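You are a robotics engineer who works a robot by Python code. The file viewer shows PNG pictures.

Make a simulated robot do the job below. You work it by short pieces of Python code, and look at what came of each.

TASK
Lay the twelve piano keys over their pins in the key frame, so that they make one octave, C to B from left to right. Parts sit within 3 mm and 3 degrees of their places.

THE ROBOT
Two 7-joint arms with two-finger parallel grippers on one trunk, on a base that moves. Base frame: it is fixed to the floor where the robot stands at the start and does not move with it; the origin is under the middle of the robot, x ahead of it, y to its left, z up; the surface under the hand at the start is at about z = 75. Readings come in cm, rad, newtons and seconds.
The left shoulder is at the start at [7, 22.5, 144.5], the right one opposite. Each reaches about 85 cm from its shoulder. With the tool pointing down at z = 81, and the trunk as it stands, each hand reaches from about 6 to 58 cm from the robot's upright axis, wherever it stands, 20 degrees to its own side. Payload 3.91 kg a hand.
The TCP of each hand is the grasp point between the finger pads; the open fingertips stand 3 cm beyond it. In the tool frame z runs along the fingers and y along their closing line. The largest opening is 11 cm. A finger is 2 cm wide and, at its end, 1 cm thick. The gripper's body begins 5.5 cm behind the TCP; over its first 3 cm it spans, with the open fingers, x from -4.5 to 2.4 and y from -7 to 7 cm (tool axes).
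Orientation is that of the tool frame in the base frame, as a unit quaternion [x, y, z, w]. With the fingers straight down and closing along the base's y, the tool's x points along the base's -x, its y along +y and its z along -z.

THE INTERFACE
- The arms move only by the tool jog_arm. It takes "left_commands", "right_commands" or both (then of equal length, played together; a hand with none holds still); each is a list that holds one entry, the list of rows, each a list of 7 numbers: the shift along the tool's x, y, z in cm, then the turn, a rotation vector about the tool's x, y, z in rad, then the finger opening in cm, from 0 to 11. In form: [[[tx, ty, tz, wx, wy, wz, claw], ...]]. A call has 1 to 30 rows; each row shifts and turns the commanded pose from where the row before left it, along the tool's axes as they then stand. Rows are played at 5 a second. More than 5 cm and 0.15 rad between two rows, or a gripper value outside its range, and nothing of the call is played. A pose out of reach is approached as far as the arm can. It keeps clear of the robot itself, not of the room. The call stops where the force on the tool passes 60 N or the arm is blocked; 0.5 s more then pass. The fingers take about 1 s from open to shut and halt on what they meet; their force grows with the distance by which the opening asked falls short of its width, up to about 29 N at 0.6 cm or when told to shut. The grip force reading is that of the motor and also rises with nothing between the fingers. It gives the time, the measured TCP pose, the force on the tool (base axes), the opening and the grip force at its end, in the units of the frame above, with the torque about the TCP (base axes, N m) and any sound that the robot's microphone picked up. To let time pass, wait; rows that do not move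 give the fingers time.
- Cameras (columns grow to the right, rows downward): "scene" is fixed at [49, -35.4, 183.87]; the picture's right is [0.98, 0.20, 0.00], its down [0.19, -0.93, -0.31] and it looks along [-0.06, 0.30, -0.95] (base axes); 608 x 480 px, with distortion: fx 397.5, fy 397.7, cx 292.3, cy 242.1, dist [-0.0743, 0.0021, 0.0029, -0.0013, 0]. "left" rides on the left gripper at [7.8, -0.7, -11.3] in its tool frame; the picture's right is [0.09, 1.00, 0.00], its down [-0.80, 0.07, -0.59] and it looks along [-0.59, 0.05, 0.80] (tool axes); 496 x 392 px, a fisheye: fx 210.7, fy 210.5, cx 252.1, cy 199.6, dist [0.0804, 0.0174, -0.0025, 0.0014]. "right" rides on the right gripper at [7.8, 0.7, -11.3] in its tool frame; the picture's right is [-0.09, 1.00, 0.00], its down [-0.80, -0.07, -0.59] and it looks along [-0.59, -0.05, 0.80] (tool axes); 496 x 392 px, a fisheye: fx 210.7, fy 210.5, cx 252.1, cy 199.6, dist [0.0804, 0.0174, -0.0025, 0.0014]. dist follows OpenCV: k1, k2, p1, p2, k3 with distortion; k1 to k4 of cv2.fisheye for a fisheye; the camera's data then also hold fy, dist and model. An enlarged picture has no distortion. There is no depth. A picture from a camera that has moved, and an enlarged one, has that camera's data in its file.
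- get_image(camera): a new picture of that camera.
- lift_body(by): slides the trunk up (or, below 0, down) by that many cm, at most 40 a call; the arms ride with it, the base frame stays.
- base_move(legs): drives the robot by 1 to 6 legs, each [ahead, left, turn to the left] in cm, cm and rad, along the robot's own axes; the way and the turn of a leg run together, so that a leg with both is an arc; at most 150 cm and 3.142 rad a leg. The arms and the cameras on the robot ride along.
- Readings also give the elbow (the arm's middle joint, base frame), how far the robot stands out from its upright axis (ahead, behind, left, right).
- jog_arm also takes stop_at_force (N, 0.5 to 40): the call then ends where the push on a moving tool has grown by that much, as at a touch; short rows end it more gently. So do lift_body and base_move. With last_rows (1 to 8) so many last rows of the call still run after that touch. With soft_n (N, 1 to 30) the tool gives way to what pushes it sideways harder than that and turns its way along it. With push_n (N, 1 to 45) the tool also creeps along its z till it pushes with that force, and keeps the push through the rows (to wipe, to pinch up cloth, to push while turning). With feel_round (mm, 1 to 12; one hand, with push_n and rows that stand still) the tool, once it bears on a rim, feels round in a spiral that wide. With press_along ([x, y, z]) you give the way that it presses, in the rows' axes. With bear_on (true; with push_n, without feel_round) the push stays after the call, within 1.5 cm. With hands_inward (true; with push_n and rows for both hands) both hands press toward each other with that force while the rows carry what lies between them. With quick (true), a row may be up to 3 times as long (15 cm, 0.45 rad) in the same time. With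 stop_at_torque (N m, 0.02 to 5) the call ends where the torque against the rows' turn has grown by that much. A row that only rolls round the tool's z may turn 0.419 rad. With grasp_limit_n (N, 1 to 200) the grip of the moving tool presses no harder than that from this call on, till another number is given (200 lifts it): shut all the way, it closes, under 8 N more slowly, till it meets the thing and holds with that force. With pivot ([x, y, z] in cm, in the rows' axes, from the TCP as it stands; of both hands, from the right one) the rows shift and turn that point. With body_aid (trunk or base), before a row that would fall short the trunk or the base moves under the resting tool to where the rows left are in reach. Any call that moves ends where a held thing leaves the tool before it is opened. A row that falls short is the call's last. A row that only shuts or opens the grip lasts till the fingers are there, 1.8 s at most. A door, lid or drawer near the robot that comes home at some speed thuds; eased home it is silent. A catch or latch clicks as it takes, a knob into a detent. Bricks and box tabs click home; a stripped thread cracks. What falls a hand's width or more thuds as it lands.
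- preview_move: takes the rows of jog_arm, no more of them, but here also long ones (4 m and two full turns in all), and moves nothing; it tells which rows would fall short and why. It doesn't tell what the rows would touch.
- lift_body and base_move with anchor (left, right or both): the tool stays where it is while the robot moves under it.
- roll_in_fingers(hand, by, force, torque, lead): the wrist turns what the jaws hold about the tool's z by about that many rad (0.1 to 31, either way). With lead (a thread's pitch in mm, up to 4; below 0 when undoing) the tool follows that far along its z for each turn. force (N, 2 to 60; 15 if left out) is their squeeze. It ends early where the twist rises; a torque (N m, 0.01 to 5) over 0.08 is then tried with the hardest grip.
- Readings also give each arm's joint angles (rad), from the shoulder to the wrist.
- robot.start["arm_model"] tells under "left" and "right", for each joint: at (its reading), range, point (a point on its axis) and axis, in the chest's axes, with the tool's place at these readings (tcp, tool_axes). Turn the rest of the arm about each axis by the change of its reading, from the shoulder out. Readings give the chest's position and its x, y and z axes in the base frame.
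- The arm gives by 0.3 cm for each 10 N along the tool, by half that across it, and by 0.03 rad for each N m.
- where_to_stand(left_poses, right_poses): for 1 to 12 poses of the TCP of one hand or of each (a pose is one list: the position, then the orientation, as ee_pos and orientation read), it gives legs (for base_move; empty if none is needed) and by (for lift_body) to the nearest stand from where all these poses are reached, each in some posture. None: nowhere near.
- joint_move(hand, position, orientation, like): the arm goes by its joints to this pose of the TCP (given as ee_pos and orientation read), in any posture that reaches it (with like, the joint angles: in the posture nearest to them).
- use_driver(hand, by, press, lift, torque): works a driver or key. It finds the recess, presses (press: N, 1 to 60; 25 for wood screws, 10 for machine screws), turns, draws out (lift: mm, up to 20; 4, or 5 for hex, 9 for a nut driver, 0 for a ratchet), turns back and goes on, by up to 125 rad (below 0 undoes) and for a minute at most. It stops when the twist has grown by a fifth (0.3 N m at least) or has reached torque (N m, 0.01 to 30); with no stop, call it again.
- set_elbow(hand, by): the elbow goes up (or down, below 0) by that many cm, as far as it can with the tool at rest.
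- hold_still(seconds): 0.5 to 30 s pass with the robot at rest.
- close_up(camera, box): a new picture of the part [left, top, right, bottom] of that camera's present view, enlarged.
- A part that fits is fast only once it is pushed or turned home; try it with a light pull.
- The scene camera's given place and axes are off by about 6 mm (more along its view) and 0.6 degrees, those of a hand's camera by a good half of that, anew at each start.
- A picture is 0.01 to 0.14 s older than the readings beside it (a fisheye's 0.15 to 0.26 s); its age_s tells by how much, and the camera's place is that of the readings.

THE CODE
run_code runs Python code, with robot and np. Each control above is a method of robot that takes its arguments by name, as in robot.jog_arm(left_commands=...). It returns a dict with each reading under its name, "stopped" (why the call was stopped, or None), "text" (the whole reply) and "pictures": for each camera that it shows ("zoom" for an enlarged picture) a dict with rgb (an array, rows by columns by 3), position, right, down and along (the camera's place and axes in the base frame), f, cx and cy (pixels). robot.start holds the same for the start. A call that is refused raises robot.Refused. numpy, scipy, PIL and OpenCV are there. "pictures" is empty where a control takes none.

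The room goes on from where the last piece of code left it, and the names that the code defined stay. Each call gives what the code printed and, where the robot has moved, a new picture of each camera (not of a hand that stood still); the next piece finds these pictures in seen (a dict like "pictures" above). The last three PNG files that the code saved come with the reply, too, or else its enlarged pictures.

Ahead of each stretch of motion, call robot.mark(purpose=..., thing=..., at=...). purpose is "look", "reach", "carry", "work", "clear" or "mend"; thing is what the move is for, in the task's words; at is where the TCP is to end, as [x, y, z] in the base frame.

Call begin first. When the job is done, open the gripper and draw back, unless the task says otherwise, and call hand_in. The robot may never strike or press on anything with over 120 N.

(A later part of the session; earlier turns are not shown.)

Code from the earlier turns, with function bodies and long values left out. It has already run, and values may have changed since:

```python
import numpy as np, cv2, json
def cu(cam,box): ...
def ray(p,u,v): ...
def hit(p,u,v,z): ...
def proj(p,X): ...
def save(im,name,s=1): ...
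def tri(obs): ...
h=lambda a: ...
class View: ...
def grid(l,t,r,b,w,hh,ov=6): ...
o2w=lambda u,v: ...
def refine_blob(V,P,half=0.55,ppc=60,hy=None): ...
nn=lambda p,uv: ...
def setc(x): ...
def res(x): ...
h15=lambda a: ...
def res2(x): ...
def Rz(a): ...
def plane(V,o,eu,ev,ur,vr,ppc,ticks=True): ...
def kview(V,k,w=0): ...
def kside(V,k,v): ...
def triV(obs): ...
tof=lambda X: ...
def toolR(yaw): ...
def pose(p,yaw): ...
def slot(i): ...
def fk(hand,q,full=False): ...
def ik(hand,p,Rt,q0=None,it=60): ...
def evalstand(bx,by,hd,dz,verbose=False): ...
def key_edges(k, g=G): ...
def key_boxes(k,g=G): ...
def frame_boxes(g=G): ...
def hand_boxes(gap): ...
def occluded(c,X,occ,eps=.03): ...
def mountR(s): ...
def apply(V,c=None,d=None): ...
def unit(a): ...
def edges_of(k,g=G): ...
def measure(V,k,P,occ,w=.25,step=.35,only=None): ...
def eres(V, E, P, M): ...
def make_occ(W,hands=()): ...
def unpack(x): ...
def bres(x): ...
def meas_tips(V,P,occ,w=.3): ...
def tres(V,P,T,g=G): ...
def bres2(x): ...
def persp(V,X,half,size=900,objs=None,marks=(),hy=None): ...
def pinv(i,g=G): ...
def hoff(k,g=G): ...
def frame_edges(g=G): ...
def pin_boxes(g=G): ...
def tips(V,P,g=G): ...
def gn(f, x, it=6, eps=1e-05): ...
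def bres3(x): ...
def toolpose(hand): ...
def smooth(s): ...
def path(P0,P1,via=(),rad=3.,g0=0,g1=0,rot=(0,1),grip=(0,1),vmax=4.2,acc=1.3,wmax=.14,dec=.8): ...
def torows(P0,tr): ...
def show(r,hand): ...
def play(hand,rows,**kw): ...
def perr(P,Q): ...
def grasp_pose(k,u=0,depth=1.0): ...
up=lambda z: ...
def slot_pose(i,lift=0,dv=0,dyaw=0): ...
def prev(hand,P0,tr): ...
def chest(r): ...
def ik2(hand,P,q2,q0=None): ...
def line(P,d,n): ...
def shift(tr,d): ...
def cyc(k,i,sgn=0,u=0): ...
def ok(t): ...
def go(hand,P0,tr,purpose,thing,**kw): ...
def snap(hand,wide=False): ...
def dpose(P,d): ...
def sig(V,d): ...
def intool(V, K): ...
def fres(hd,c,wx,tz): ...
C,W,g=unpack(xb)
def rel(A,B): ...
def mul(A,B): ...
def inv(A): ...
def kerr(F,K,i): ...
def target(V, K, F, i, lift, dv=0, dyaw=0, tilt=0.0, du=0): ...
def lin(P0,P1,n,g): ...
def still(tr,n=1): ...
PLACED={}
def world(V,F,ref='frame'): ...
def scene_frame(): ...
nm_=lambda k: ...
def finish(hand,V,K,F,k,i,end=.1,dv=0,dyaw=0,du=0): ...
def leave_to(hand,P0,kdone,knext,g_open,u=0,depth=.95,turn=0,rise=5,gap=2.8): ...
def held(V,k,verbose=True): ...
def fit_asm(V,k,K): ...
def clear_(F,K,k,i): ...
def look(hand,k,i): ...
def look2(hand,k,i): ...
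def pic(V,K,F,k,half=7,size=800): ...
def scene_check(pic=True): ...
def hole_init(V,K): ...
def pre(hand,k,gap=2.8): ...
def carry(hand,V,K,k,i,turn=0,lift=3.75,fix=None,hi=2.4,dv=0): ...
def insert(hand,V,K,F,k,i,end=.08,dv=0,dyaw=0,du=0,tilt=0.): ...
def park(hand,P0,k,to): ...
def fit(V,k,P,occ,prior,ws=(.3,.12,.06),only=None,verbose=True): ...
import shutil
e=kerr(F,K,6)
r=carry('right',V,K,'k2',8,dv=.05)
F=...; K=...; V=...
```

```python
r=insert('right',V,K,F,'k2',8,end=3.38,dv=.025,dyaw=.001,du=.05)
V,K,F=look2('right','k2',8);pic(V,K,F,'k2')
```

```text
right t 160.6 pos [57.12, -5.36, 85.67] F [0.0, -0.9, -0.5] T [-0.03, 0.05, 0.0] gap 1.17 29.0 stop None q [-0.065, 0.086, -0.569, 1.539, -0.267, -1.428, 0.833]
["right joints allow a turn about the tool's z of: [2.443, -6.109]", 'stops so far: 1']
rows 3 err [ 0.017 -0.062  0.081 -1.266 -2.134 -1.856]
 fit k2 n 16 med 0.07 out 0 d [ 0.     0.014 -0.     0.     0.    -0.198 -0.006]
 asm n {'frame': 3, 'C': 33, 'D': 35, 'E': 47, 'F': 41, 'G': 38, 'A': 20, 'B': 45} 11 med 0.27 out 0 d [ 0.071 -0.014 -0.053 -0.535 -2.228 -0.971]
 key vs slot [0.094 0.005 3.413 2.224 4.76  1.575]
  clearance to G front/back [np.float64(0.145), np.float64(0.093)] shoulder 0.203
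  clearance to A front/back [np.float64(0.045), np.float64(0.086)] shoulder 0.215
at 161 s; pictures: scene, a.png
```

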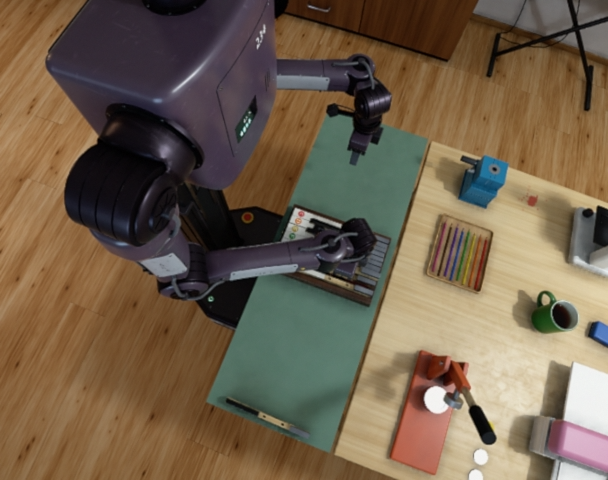

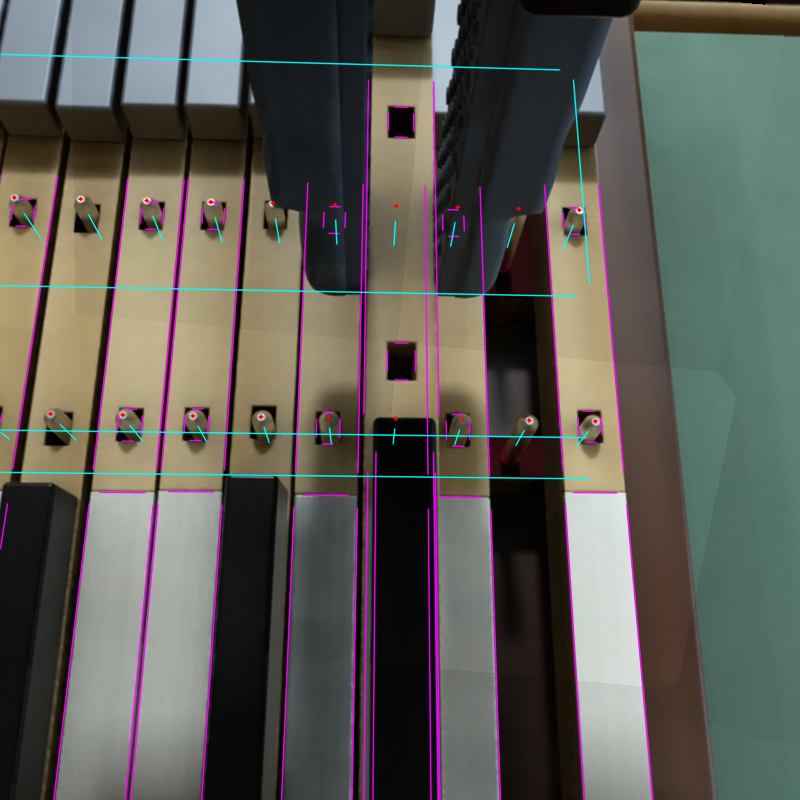

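```python
r=finish('right',V,K,F,'k2',8,end=.76,dv=.03,dyaw=.001,du=.05)
V,K,F=look2('right','k2',8);pic(V,K,F,'k2');shutil.copy('a.png','c.png');e=kerr(F,K,8)
Wk={q:mul(F,rel(W['frame'],W[q])) for q in list(PLACED.values())+['frame']};Wk['k2']=K;occ=make_occ(Wk,[(V.tool,1.25)])
tl=[perr(fit(V,q,Wk[q],occ,[.05,.05,.1,.001,.03,.005],ws=(.12,.06),only=('tail','ww','wood')),Wk[q])[4] for q in 'GA'];print('neighbour tilt',tl)
if not r['stopped'] and e[2]<1. and abs(e[5])<7 and r['right_wrist_force'][2]<1.5 and max(np.abs(tl))<20:
    W['k2']=slot_pose(8);PLACED[8]='k2'
    r=leave_to('right',world(V,F),'k2','k3',1.7,depth=.5)
    if r:
        V,K=pre('right','k3')
        _=scene_check()
```

```text
right t 162.6 pos [56.82, -5.38, 82.99] F [0.5, 1.3, -0.9] T [-0.01, -0.02, 0.0] gap 1.17 28.5 stop None q [-0.042, 0.093, -0.595, 1.449, -0.246, -1.349, 0.834]
["right joints allow a turn about the tool's z of: [1.92, -6.109]", 'stops so far: 1']
rows 8 err [-0.1   -0.175  0.066  1.043 -0.466  1.019]
 fit k2 n 26 med 0.17 out 0 d [ 0.     0.014 -0.     0.     0.002  0.26  -0.011]
 asm n {'frame': 2, 'C': 29, 'D': 32, 'E': 48, 'F': 35, 'G': 31, 'A': 17, 'B': 45} 9 med 0.31 out 2 d [ 0.006 -0.102  0.012 -0.074 -1.959 -0.033]
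 key vs slot [ 0.012 -0.054  0.762  2.808  4.026  1.54 ]
  clearance to G front/back [np.float64(0.203), np.float64(0.151)] shoulder 0.121
  clearance to A front/back [np.float64(-0.012), np.float64(0.028)] shoulder 0.133
 fit G n 78 med 0.16 out 3 d [-0.014  0.01  -0.01   0.001 11.41   1.039  0.002]
 fit A n 45 med 0.1 out 0 d [-0.008  0.004 -0.012  0.001  3.919  1.172 -0.001]
neighbour tilt [np.float64(11.410286232104179), np.float64(3.919116765873985)]
right t 163.4 pos [56.8, -5.38, 83.04] F [-0.6, 0.5, -0.5] T [0.01, 0.03, -0.01] gap 1.76 0.0 stop None q [-0.042, 0.093, -0.593, 1.449, -0.246, -1.353, 0.834]
["right joints allow a turn about the tool's z of: [1.92, -6.109]", 'stops so far: 1']
rows 1 err [-0.024 -0.12   0.055 -0.419 -0.997 -0.448]
right t 168.1 pos [46.51, -46.25, 79.59] F [0.5, -0.6, 0.9] T [0.02, 0.02, 0.02] gap 2.74 0.1 stop None q [-0.152, 0.206, 0.572, 1.264, -0.679, -1.157, 0.101]
["right joints allow a turn about the tool's z of: [6.109, -4.363]", 'stops so far: 1']
rows 19 err [ 0.199  0.032  0.016 -0.018 -1.698 -1.428]
 fit k3 n 72 med 0.29 out 0 d [ 0.037 -0.004 -0.056 -0.002  0.117  1.922 -0.008]
 tips in key [-0.038  0.105 -0.428  0.013 -1.815 -3.35 ]
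frame moved [0.017 0.    0.089]
C C u v yaw [ 0.045  0.017 -1.234] front v 0.04 back v 0.006
C# k5 u v yaw [ -0.016  -0.008 -14.441] front v 0.178 back v -0.145
D D u v yaw [ 0.008  0.02  -1.584] front v 0.048 back v 0.005
D# k4 u v yaw [-0.     0.01  -2.394] front v 0.04 back v -0.013
E E u v yaw [-0.     0.008  1.257] front v -0.014 back v 0.02
F F u v yaw [0.03  0.034 0.927] front v 0.017 back v 0.043
F# k1 u v yaw [ 0.     0.025 -6.482] front v 0.109 back v -0.036
G G u v yaw [-0.01   0.028 -0.667] front v 0.04 back v 0.022
G# k2 u v yaw [-0.036 -0.016 -0.821] front v -0.005 back v -0.023
A A u v yaw [-0.024  0.013  0.212] front v 0.009 back v 0.015
B B u v yaw [ 0.098 -0.032  2.259] front v -0.073 back v -0.011
at 168 s; pictures: scene, right, c.png, a.png, b.png
```

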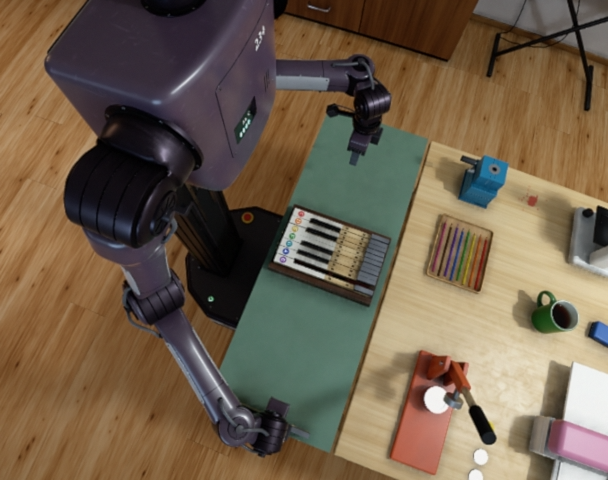

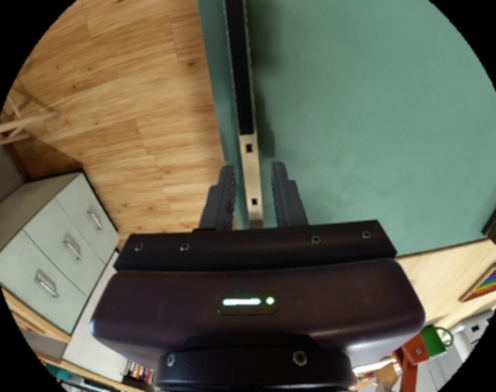

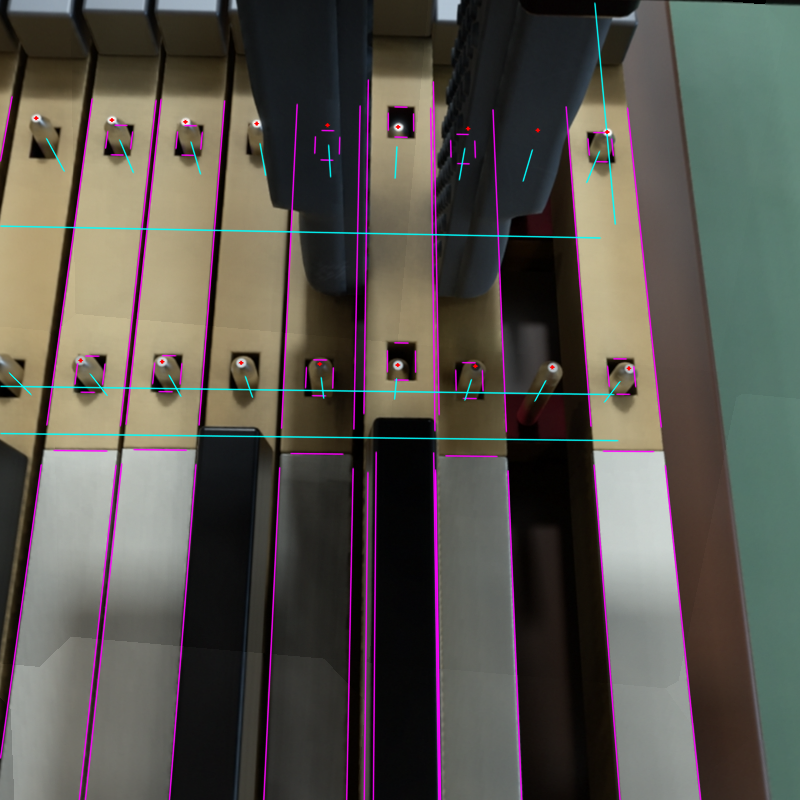

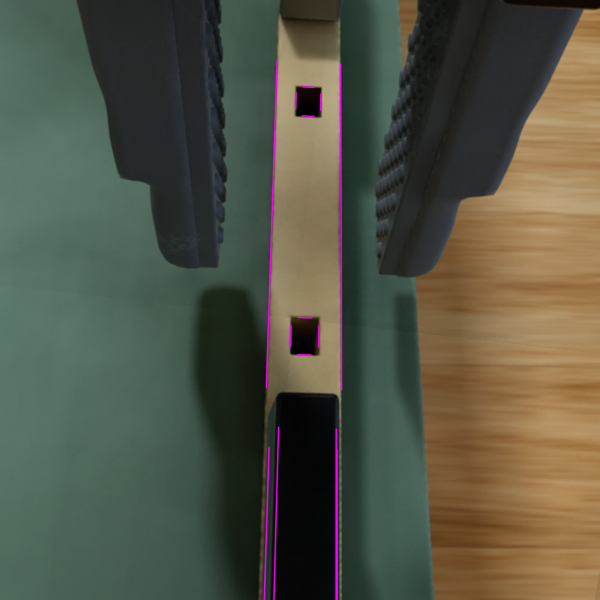

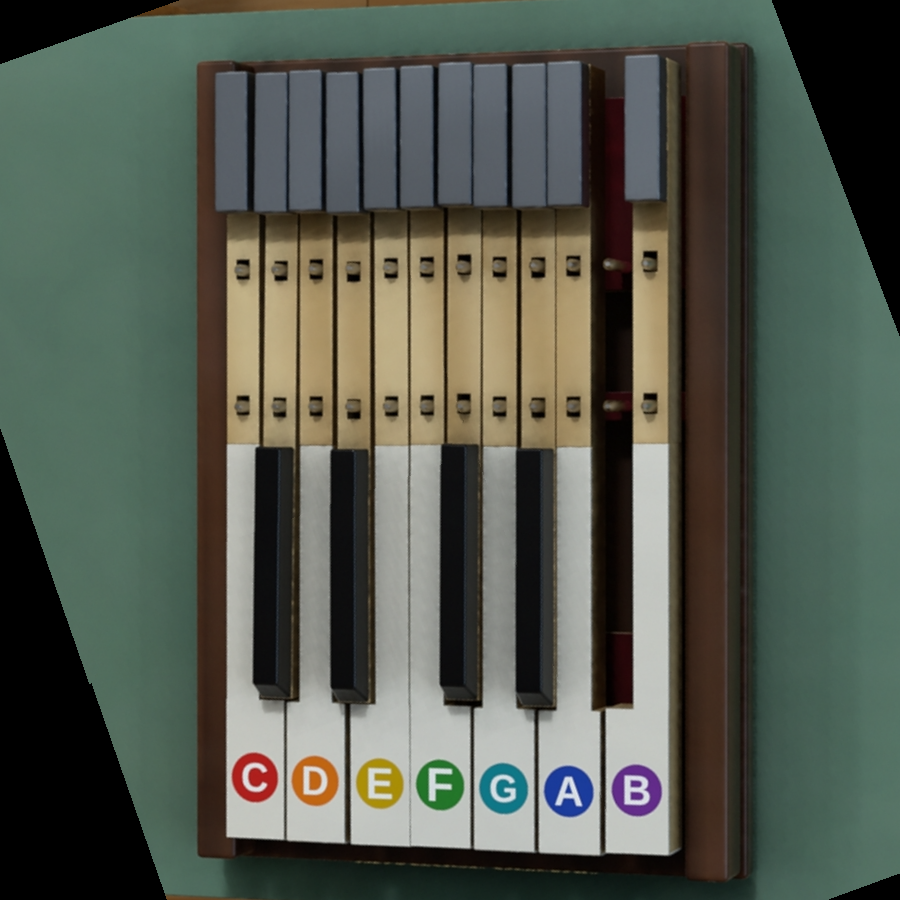

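```python
r=carry('right',V,K,'k3',10,fix=.58,dv=-.06)
if r: V,K,F=look('right','k3',10);pic(V,K,F,'k3')
```

```text
right t 169.0 pos [46.52, -46.33, 79.55] F [-0.3, 0.4, -0.9] T [0.03, 0.07, 0.03] gap 1.13 29.3 stop None q [-0.148, 0.209, 0.571, 1.251, -0.675, -1.154, 0.098]
["right joints allow a turn about the tool's z of: [6.109, -4.363]", 'stops so far: 1']
rows 2 err [ 0.058 -0.149 -0.049  0.278  2.     1.375]
right t 173.3 pos [56.29, -7.88, 85.78] F [0.2, -0.5, -0.9] T [0.03, 0.02, 0.02] gap 1.13 28.7 stop None q [-0.105, 0.115, -0.494, 1.588, -0.358, -1.433, 0.855]
["right joints allow a turn about the tool's z of: [2.793, -6.109]", 'stops so far: 1']
rows 18 err [-0.019 -0.044 -0.388 -3.343  3.889  3.015]
 fit k3 n 34 med 0.26 out 0 d [-0.085  0.008  0.008  0.003  0.853  0.098 -0.007]
 in tool [ 0.053 -0.008 -0.588 -0.003 -2.669 -0.098]
 asm n {'C': 28, 'D': 33, 'E': 48, 'F': 35, 'G': 47, 'A': 22, 'B': 20} 9 med 0.26 out 0 d [ 0.021 -0.185 -0.24  -0.013  0.061  1.191]
 key vs slot [-0.141  0.081  3.61  -3.326  4.684  1.92 ]
  clearance to A front/back [np.float64(0.058), np.float64(0.019)] shoulder -0.018
  clearance to B front/back [np.float64(0.209), np.float64(0.201)] shoulder -0.139
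at 173 s; pictures: scene, right, a.png
```

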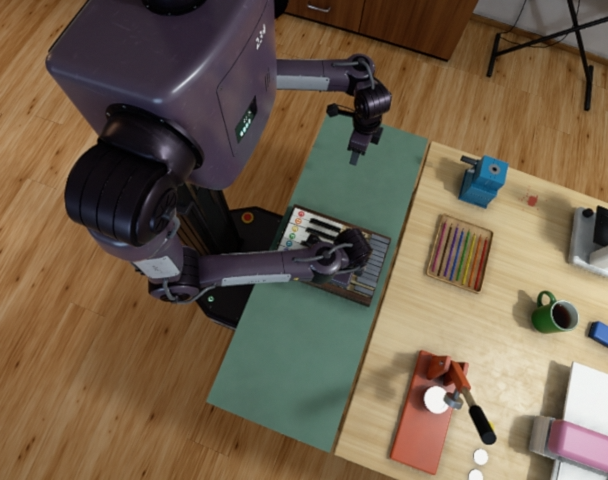

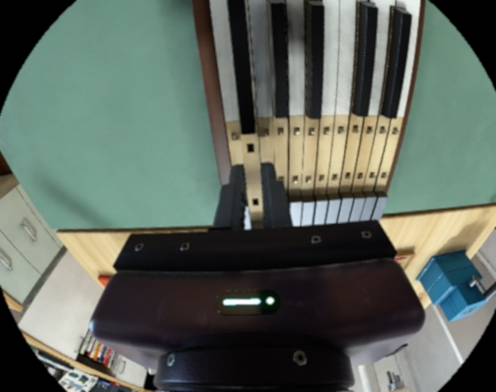

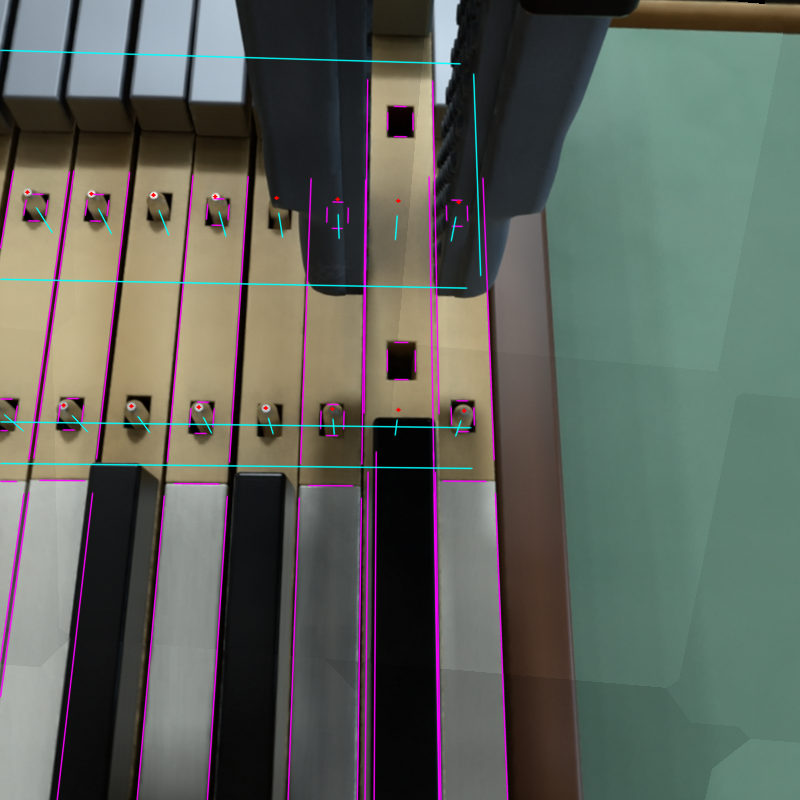

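```python
r=insert('right',V,K,F,'k3',10,end=2.3,dv=.01,dyaw=.0017,du=.11)
V,K,F=look2('right','k3',10);pic(V,K,F,'k3')
```

```text
right t 174.5 pos [56.49, -8.12, 85.62] F [-0.4, 0.2, -0.2] T [-0.02, 0.03, -0.01] gap 1.13 28.7 stop stopped in row 4 (right hand): the force on the tool changed by as much as was asked; the commanded pose now lies on the row's line, as far along as the tool got q [-0.094, 0.112, -0.49, 1.569, -0.358, -1.426, 0.848]
["right joints allow a turn about the tool's z of: [2.618, -6.109]", 'stops so far: 1', "stopped in row 4 (right hand): the force on the tool changed by as much as was asked; the commanded pose now lies on the row's line, as far along as the tool got"]
rows 5 err [ 0.044  0.132  1.088  0.397 -0.995  0.003]
 fit k3 n 18 med 0.21 out 0 d [ 0.    -0.    -0.     0.    -0.004 -1.048 -0.008]
 asm n {'C': 23, 'D': 33, 'E': 47, 'F': 35, 'G': 46, 'A': 38, 'B': 19} 9 med 0.3 out 1 d [ 0.033  0.119 -0.076 -0.149 -1.941  0.611]
 key vs slot [ 0.158 -0.162  3.223 -2.796  5.683  1.238]
  clearance to A front/back [np.float64(0.292), np.float64(0.269)] shoulder 0.282
  clearance to B front/back [np.float64(-0.025), np.float64(-0.048)] shoulder 0.161
at 175 s; pictures: scene, right, a.png
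```

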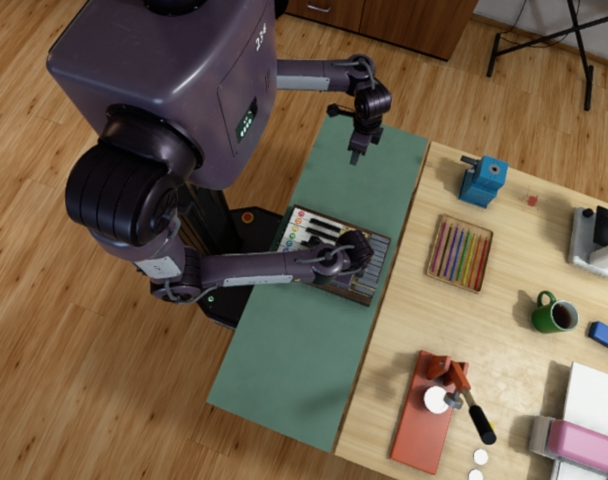

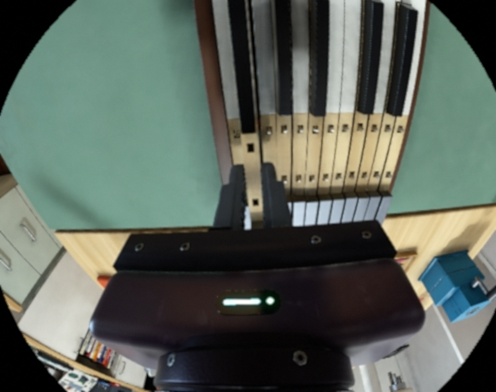

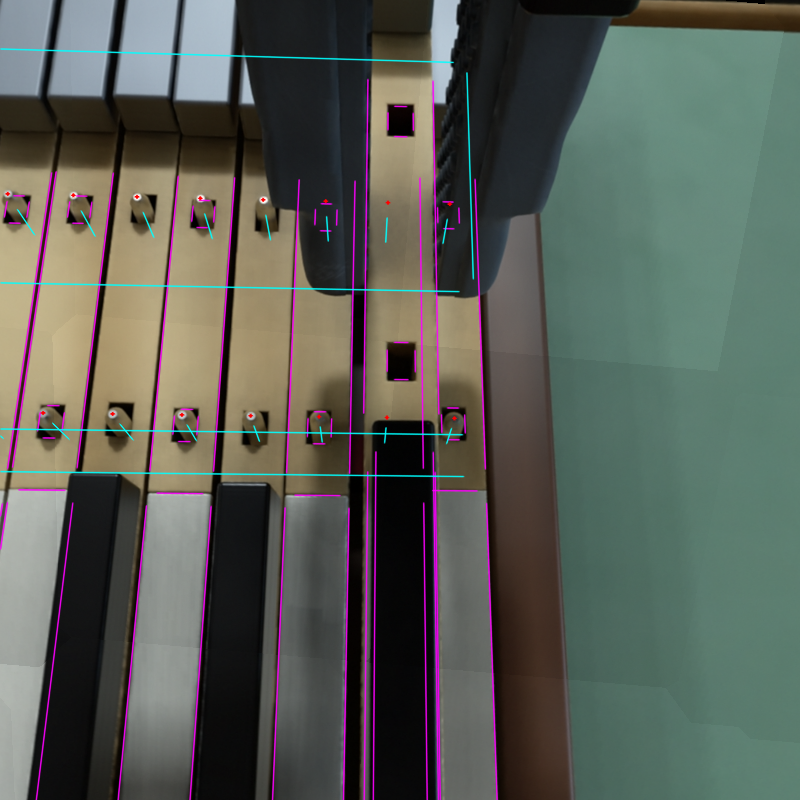

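```python
Pm=target(V,K,F,10,3.32,dv=-.04,dyaw=.0012,du=.13)
r=go('right',V.tool,still(lin(V.tool,Pm,2,0),1),'mend','black piano key',stop_at_force=4)
V,K,F=look2('right','k3',10);pic(V,K,F,'k3')
```

```text
right t 175.4 pos [56.5, -8.07, 85.56] F [-0.6, -0.1, -0.3] T [-0.01, 0.02, 0.01] gap 1.13 29.4 stop None q [-0.094, 0.113, -0.494, 1.573, -0.356, -1.428, 0.852]
["right joints allow a turn about the tool's z of: [2.618, -6.109]", 'stops so far: 1']
rows 3 err [ 0.077 -0.112 -0.018 -1.682 -1.047  0.401]
 fit k3 n 18 med 0.15 out 0 d [ 0.     0.    -0.     0.    -0.004 -1.1   -0.007]
 asm n {'C': 25, 'D': 33, 'E': 48, 'F': 35, 'G': 46, 'A': 37, 'B': 19} 9 med 0.29 out 0 d [ 0.167  0.02  -0.053 -0.676 -2.194  1.184]
 key vs slot [ 0.073 -0.059  3.276 -3.952  4.892  0.974]
  clearance to A front/back [np.float64(0.187), np.float64(0.17)] shoulder 0.197
  clearance to B front/back [np.float64(0.079), np.float64(0.05)] shoulder 0.075
at 175 s; pictures: scene, a.png
```

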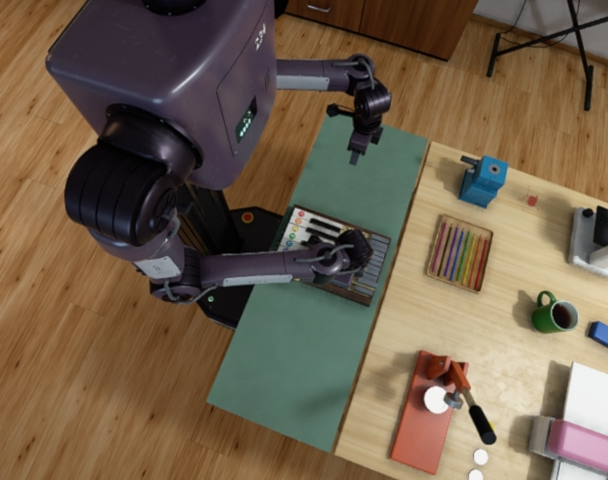

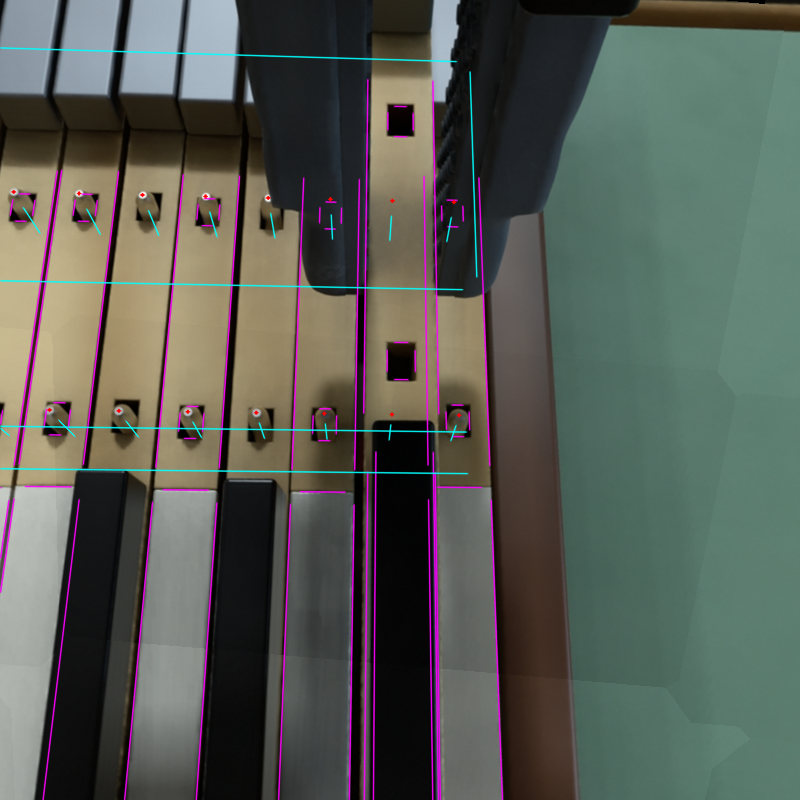

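```python
r=insert('right',V,K,F,'k3',10,end=2.35,dv=-.005,dyaw=.001,du=.1)
V,K,F=look2('right','k3',10);pic(V,K,F,'k3')
```

```text
right t 176.6 pos [56.72, -8.0, 84.49] F [0.3, 0.0, -1.2] T [-0.04, 0.03, 0.01] gap 1.13 29.1 stop None q [-0.084, 0.117, -0.508, 1.539, -0.346, -1.4, 0.853]
["right joints allow a turn about the tool's z of: [2.443, -6.109]", 'stops so far: 1']
rows 4 err [-0.056 -0.04  -0.092  0.897 -0.383 -0.194]
 fit k3 n 24 med 0.09 out 0 d [ 0.     0.    -0.     0.    -0.004 -1.351 -0.008]
 asm n {'C': 20, 'D': 33, 'E': 48, 'F': 35, 'G': 46, 'A': 29, 'B': 20} 9 med 0.3 out 0 d [ 0.121  0.006 -0.215 -0.398 -2.95   0.777]
 key vs slot [ 0.096 -0.028  2.422 -3.334  5.262  0.963]
  clearance to A front/back [np.float64(0.155), np.float64(0.138)] shoulder 0.22
  clearance to B front/back [np.float64(0.111), np.float64(0.083)] shoulder 0.099
at 177 s; pictures: scene, right, a.png
```

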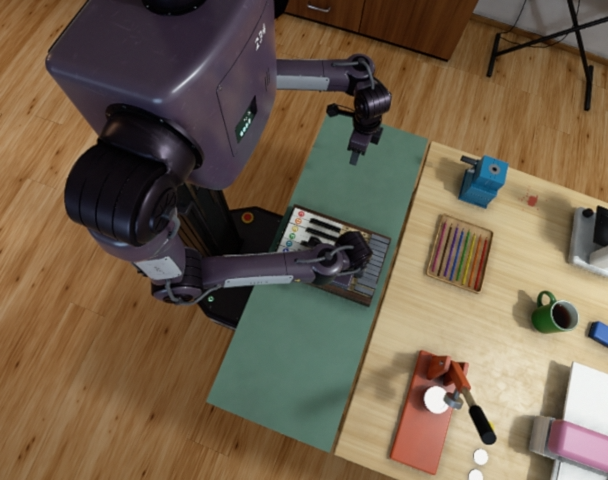

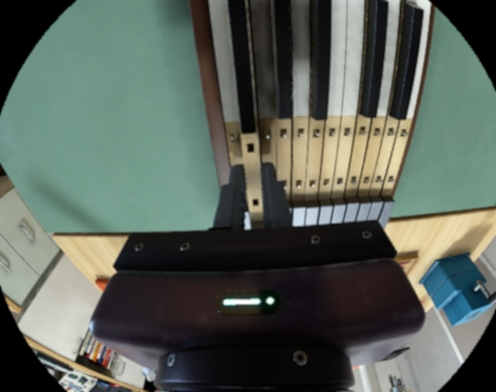

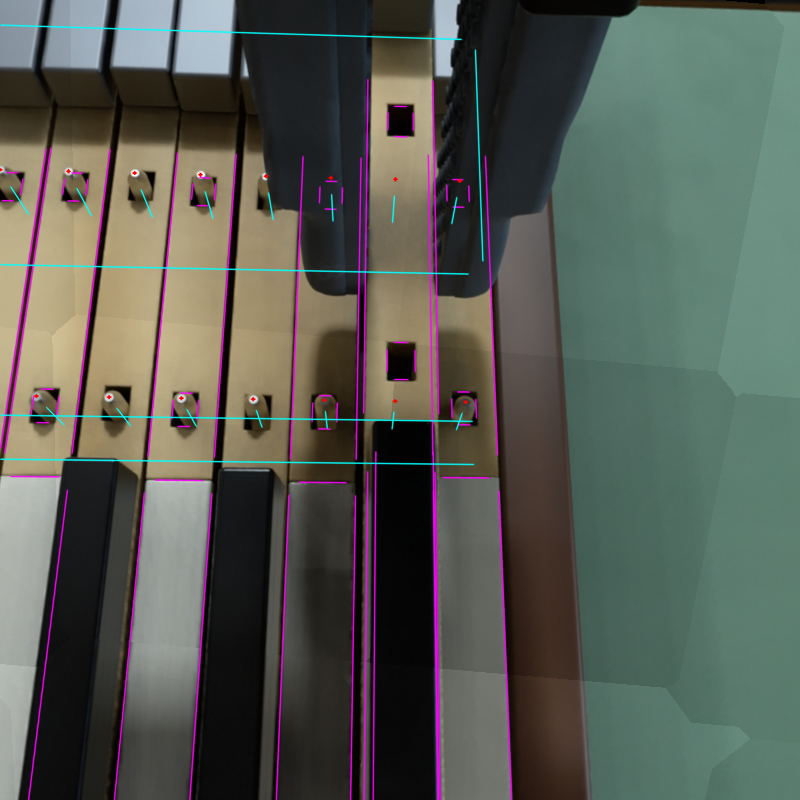

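```python
r=finish('right',V,K,F,'k3',10,end=.74,dv=-.015,dyaw=.001,du=.1)
V,K,F=look2('right','k3',10);pic(V,K,F,'k3')
```

```text
right t 178.1 pos [56.51, -8.04, 82.92] F [0.4, -0.3, -0.6] T [-0.02, 0.01, 0.0] gap 1.13 29.0 stop None q [-0.065, 0.124, -0.531, 1.478, -0.328, -1.351, 0.855]
["right joints allow a turn about the tool's z of: [2.269, -5.934]", 'stops so far: 1']
rows 6 err [-0.029  0.107  0.256 -0.846  0.75  -0.069]
 fit k3 n 26 med 0.13 out 0 d [ 0.    -0.003 -0.     0.    -0.003 -1.161 -0.009]
 asm n {'C': 8, 'D': 30, 'E': 46, 'F': 35, 'G': 46, 'A': 33, 'B': 18} 7 med 0.34 out 1 d [ 0.101  0.119  0.016 -0.309 -2.794  0.988]
 key vs slot [ 0.088 -0.025  0.766 -4.267  5.859  0.911]
  clearance to A front/back [np.float64(0.152), np.float64(0.137)] shoulder 0.211
  clearance to B front/back [np.float64(0.114), np.float64(0.084)] shoulder 0.09
at 178 s; pictures: scene, right, a.png
```

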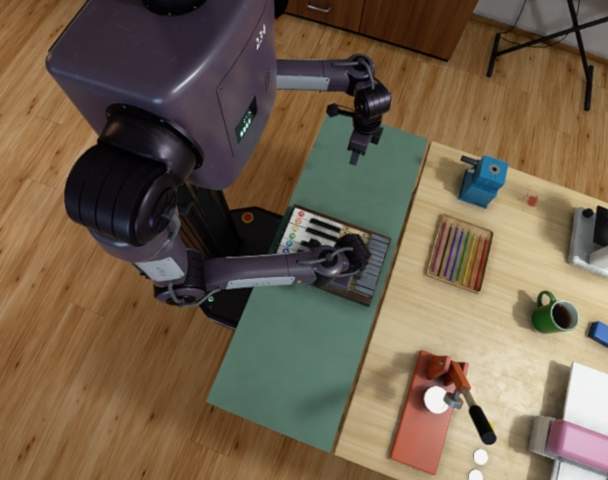

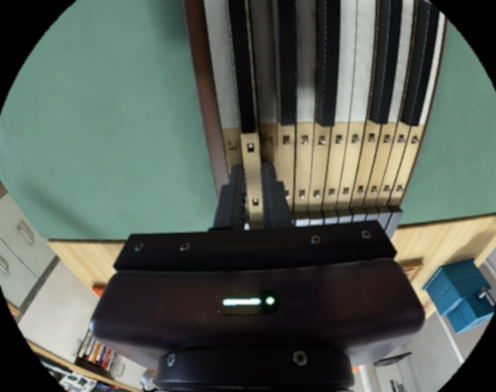

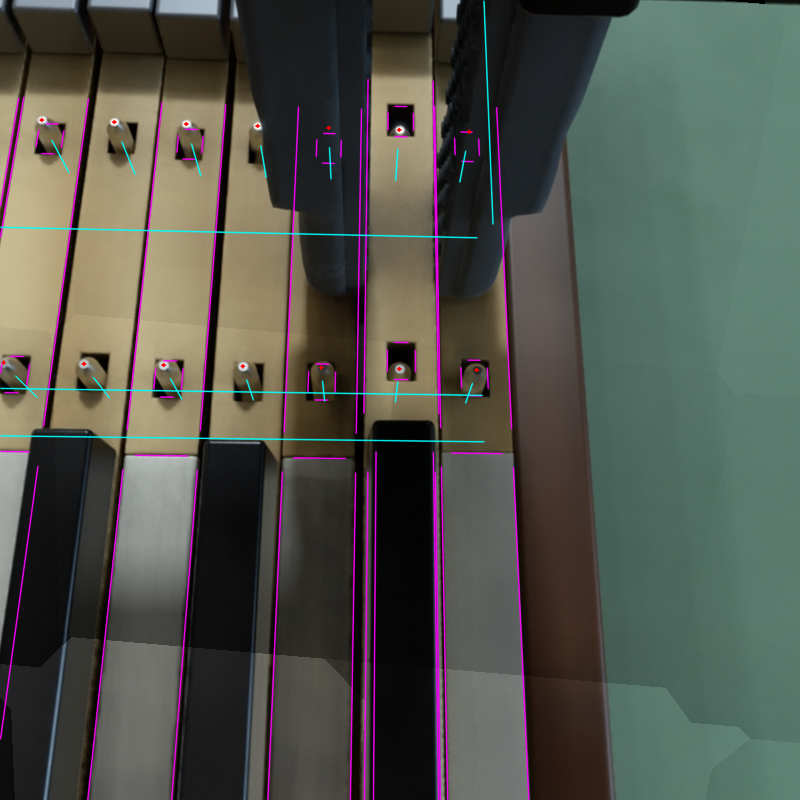

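```python
W['k3']=slot_pose(10);PLACED[10]='k3'
r=park('right',world(V,F),'k3',[49,-24,92])
Vs_=scene_check()
VL=View('left',grid(0,0,200,235,82,82));apply(VL);VR=View('right',grid(270,0,496,235,82,82));apply(VR)
c=W['frame'][0]+W['frame'][1]@[-5,0,2]
save(persp(VL,c,19,1200),'a.png');save(persp(VR,c,19,1200),'c.png')
```

```text
right t 179.0 pos [56.5, -8.04, 82.92] F [-0.5, 0.2, 0.3] T [-0.02, 0.01, -0.02] gap 1.76 0.1 stop None q [-0.063, 0.124, -0.531, 1.478, -0.328, -1.351, 0.853]
["right joints allow a turn about the tool's z of: [2.269, -5.934]", 'stops so far: 1']
rows 1 err [ 0.083  0.117  0.022 -0.653 -1.943  0.967]
right t 181.4 pos [49.01, -23.92, 91.94] F [0.6, 0.8, 1.1] T [0.01, 0.03, -0.01] gap 5.85 0.0 stop None q [-0.443, -0.075, 0.18, 2.004, -0.597, -1.555, 0.396]
["right joints allow a turn about the tool's z of: [4.014, -4.014]", 'stops so far: 1']
rows 10 err [-0.041 -0.003 -0.091  3.592  0.798  2.948]
too few frame
frame moved [0. 0. 0.]
C C u v yaw [ 0.045  0.017 -1.244] front v 0.04 back v 0.005
C# k5 u v yaw [ -0.016  -0.008 -14.469] front v 0.178 back v -0.145
D D u v yaw [ 0.008  0.019 -1.566] front v 0.048 back v 0.005
D# k4 u v yaw [-0.     0.009 -2.377] front v 0.04 back v -0.013
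E E u v yaw [0.001 0.008 1.262] front v -0.015 back v 0.02
F F u v yaw [0.031 0.034 0.917] front v 0.017 back v 0.042
F# k1 u v yaw [ 0.     0.024 -6.588] front v 0.109 back v -0.038
G G u v yaw [-0.01   0.028 -0.632] front v 0.04 back v 0.022
G# k2 u v yaw [-0.033 -0.006 -0.55 ] front v 0.001 back v -0.011
A A u v yaw [-0.024  0.008 -0.079] front v 0.009 back v 0.007
A# k3 u v yaw [ 0.028 -0.019  0.804] front v -0.029 back v -0.011
B B u v yaw [ 0.096 -0.039  1.771] front v -0.071 back v -0.022
at 181 s; pictures: scene, right, b.png, a.png, c.png
```

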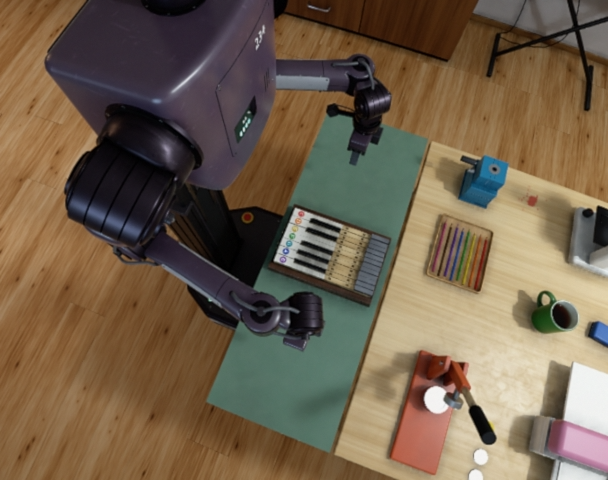

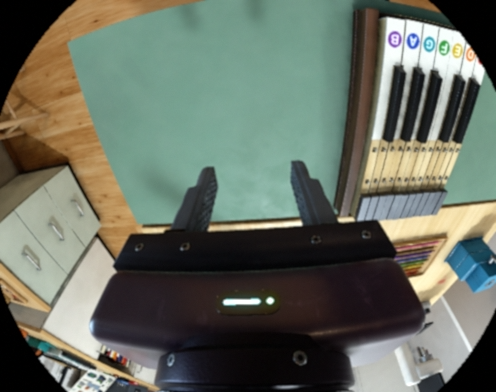

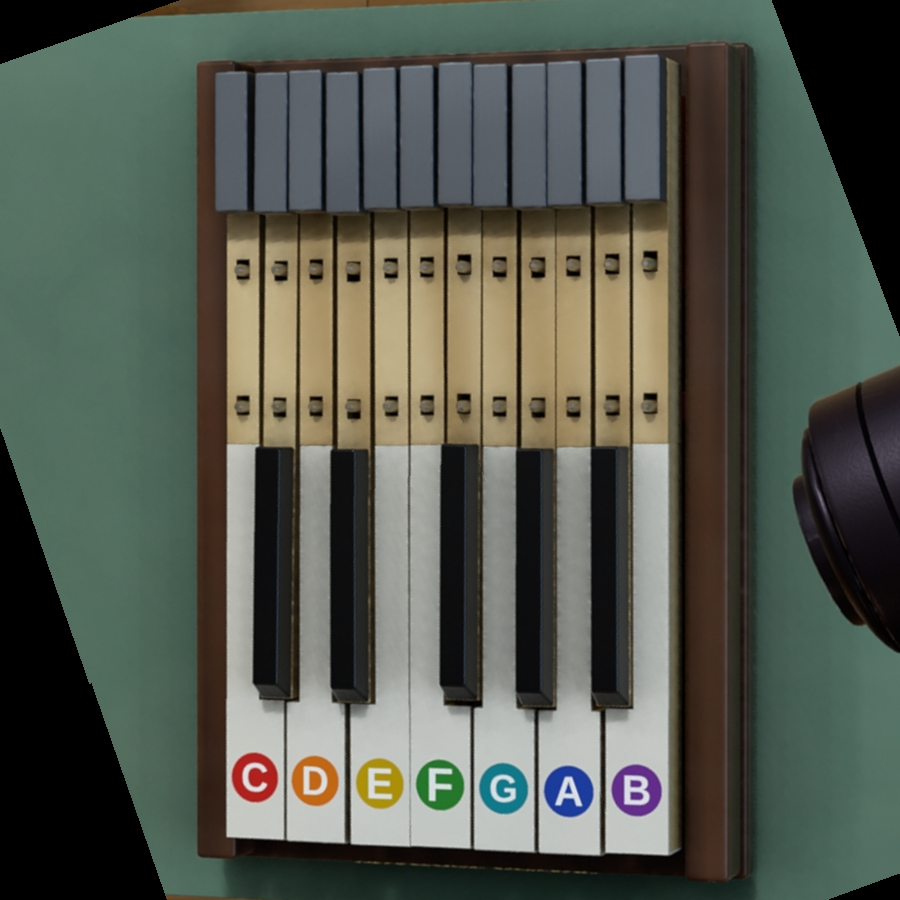

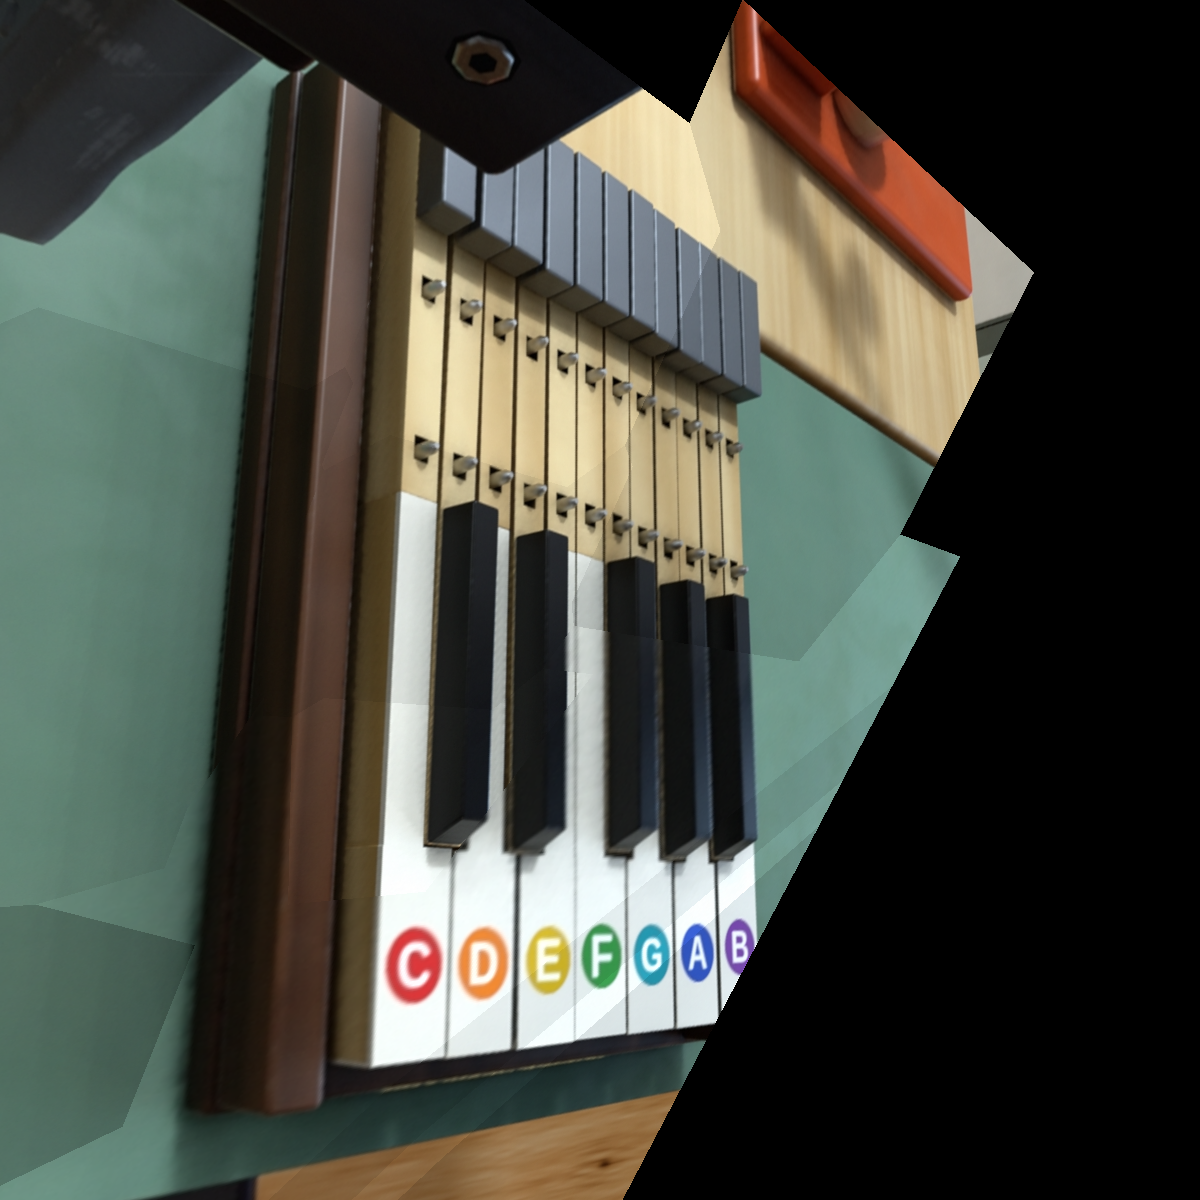

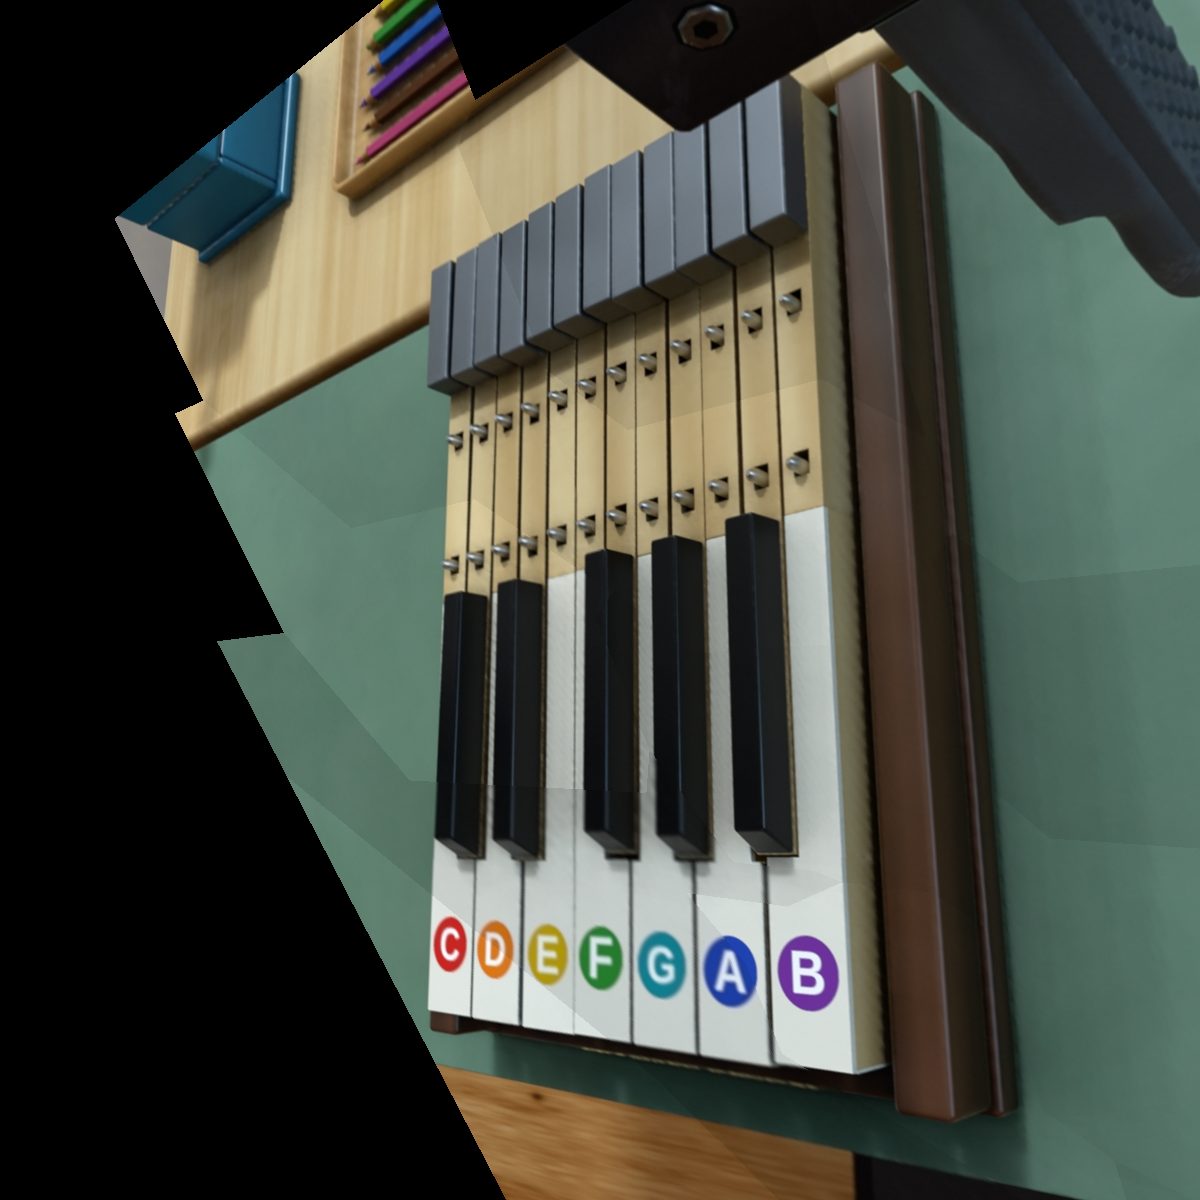

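Request:
hand_in()

```text
Handed in.
```

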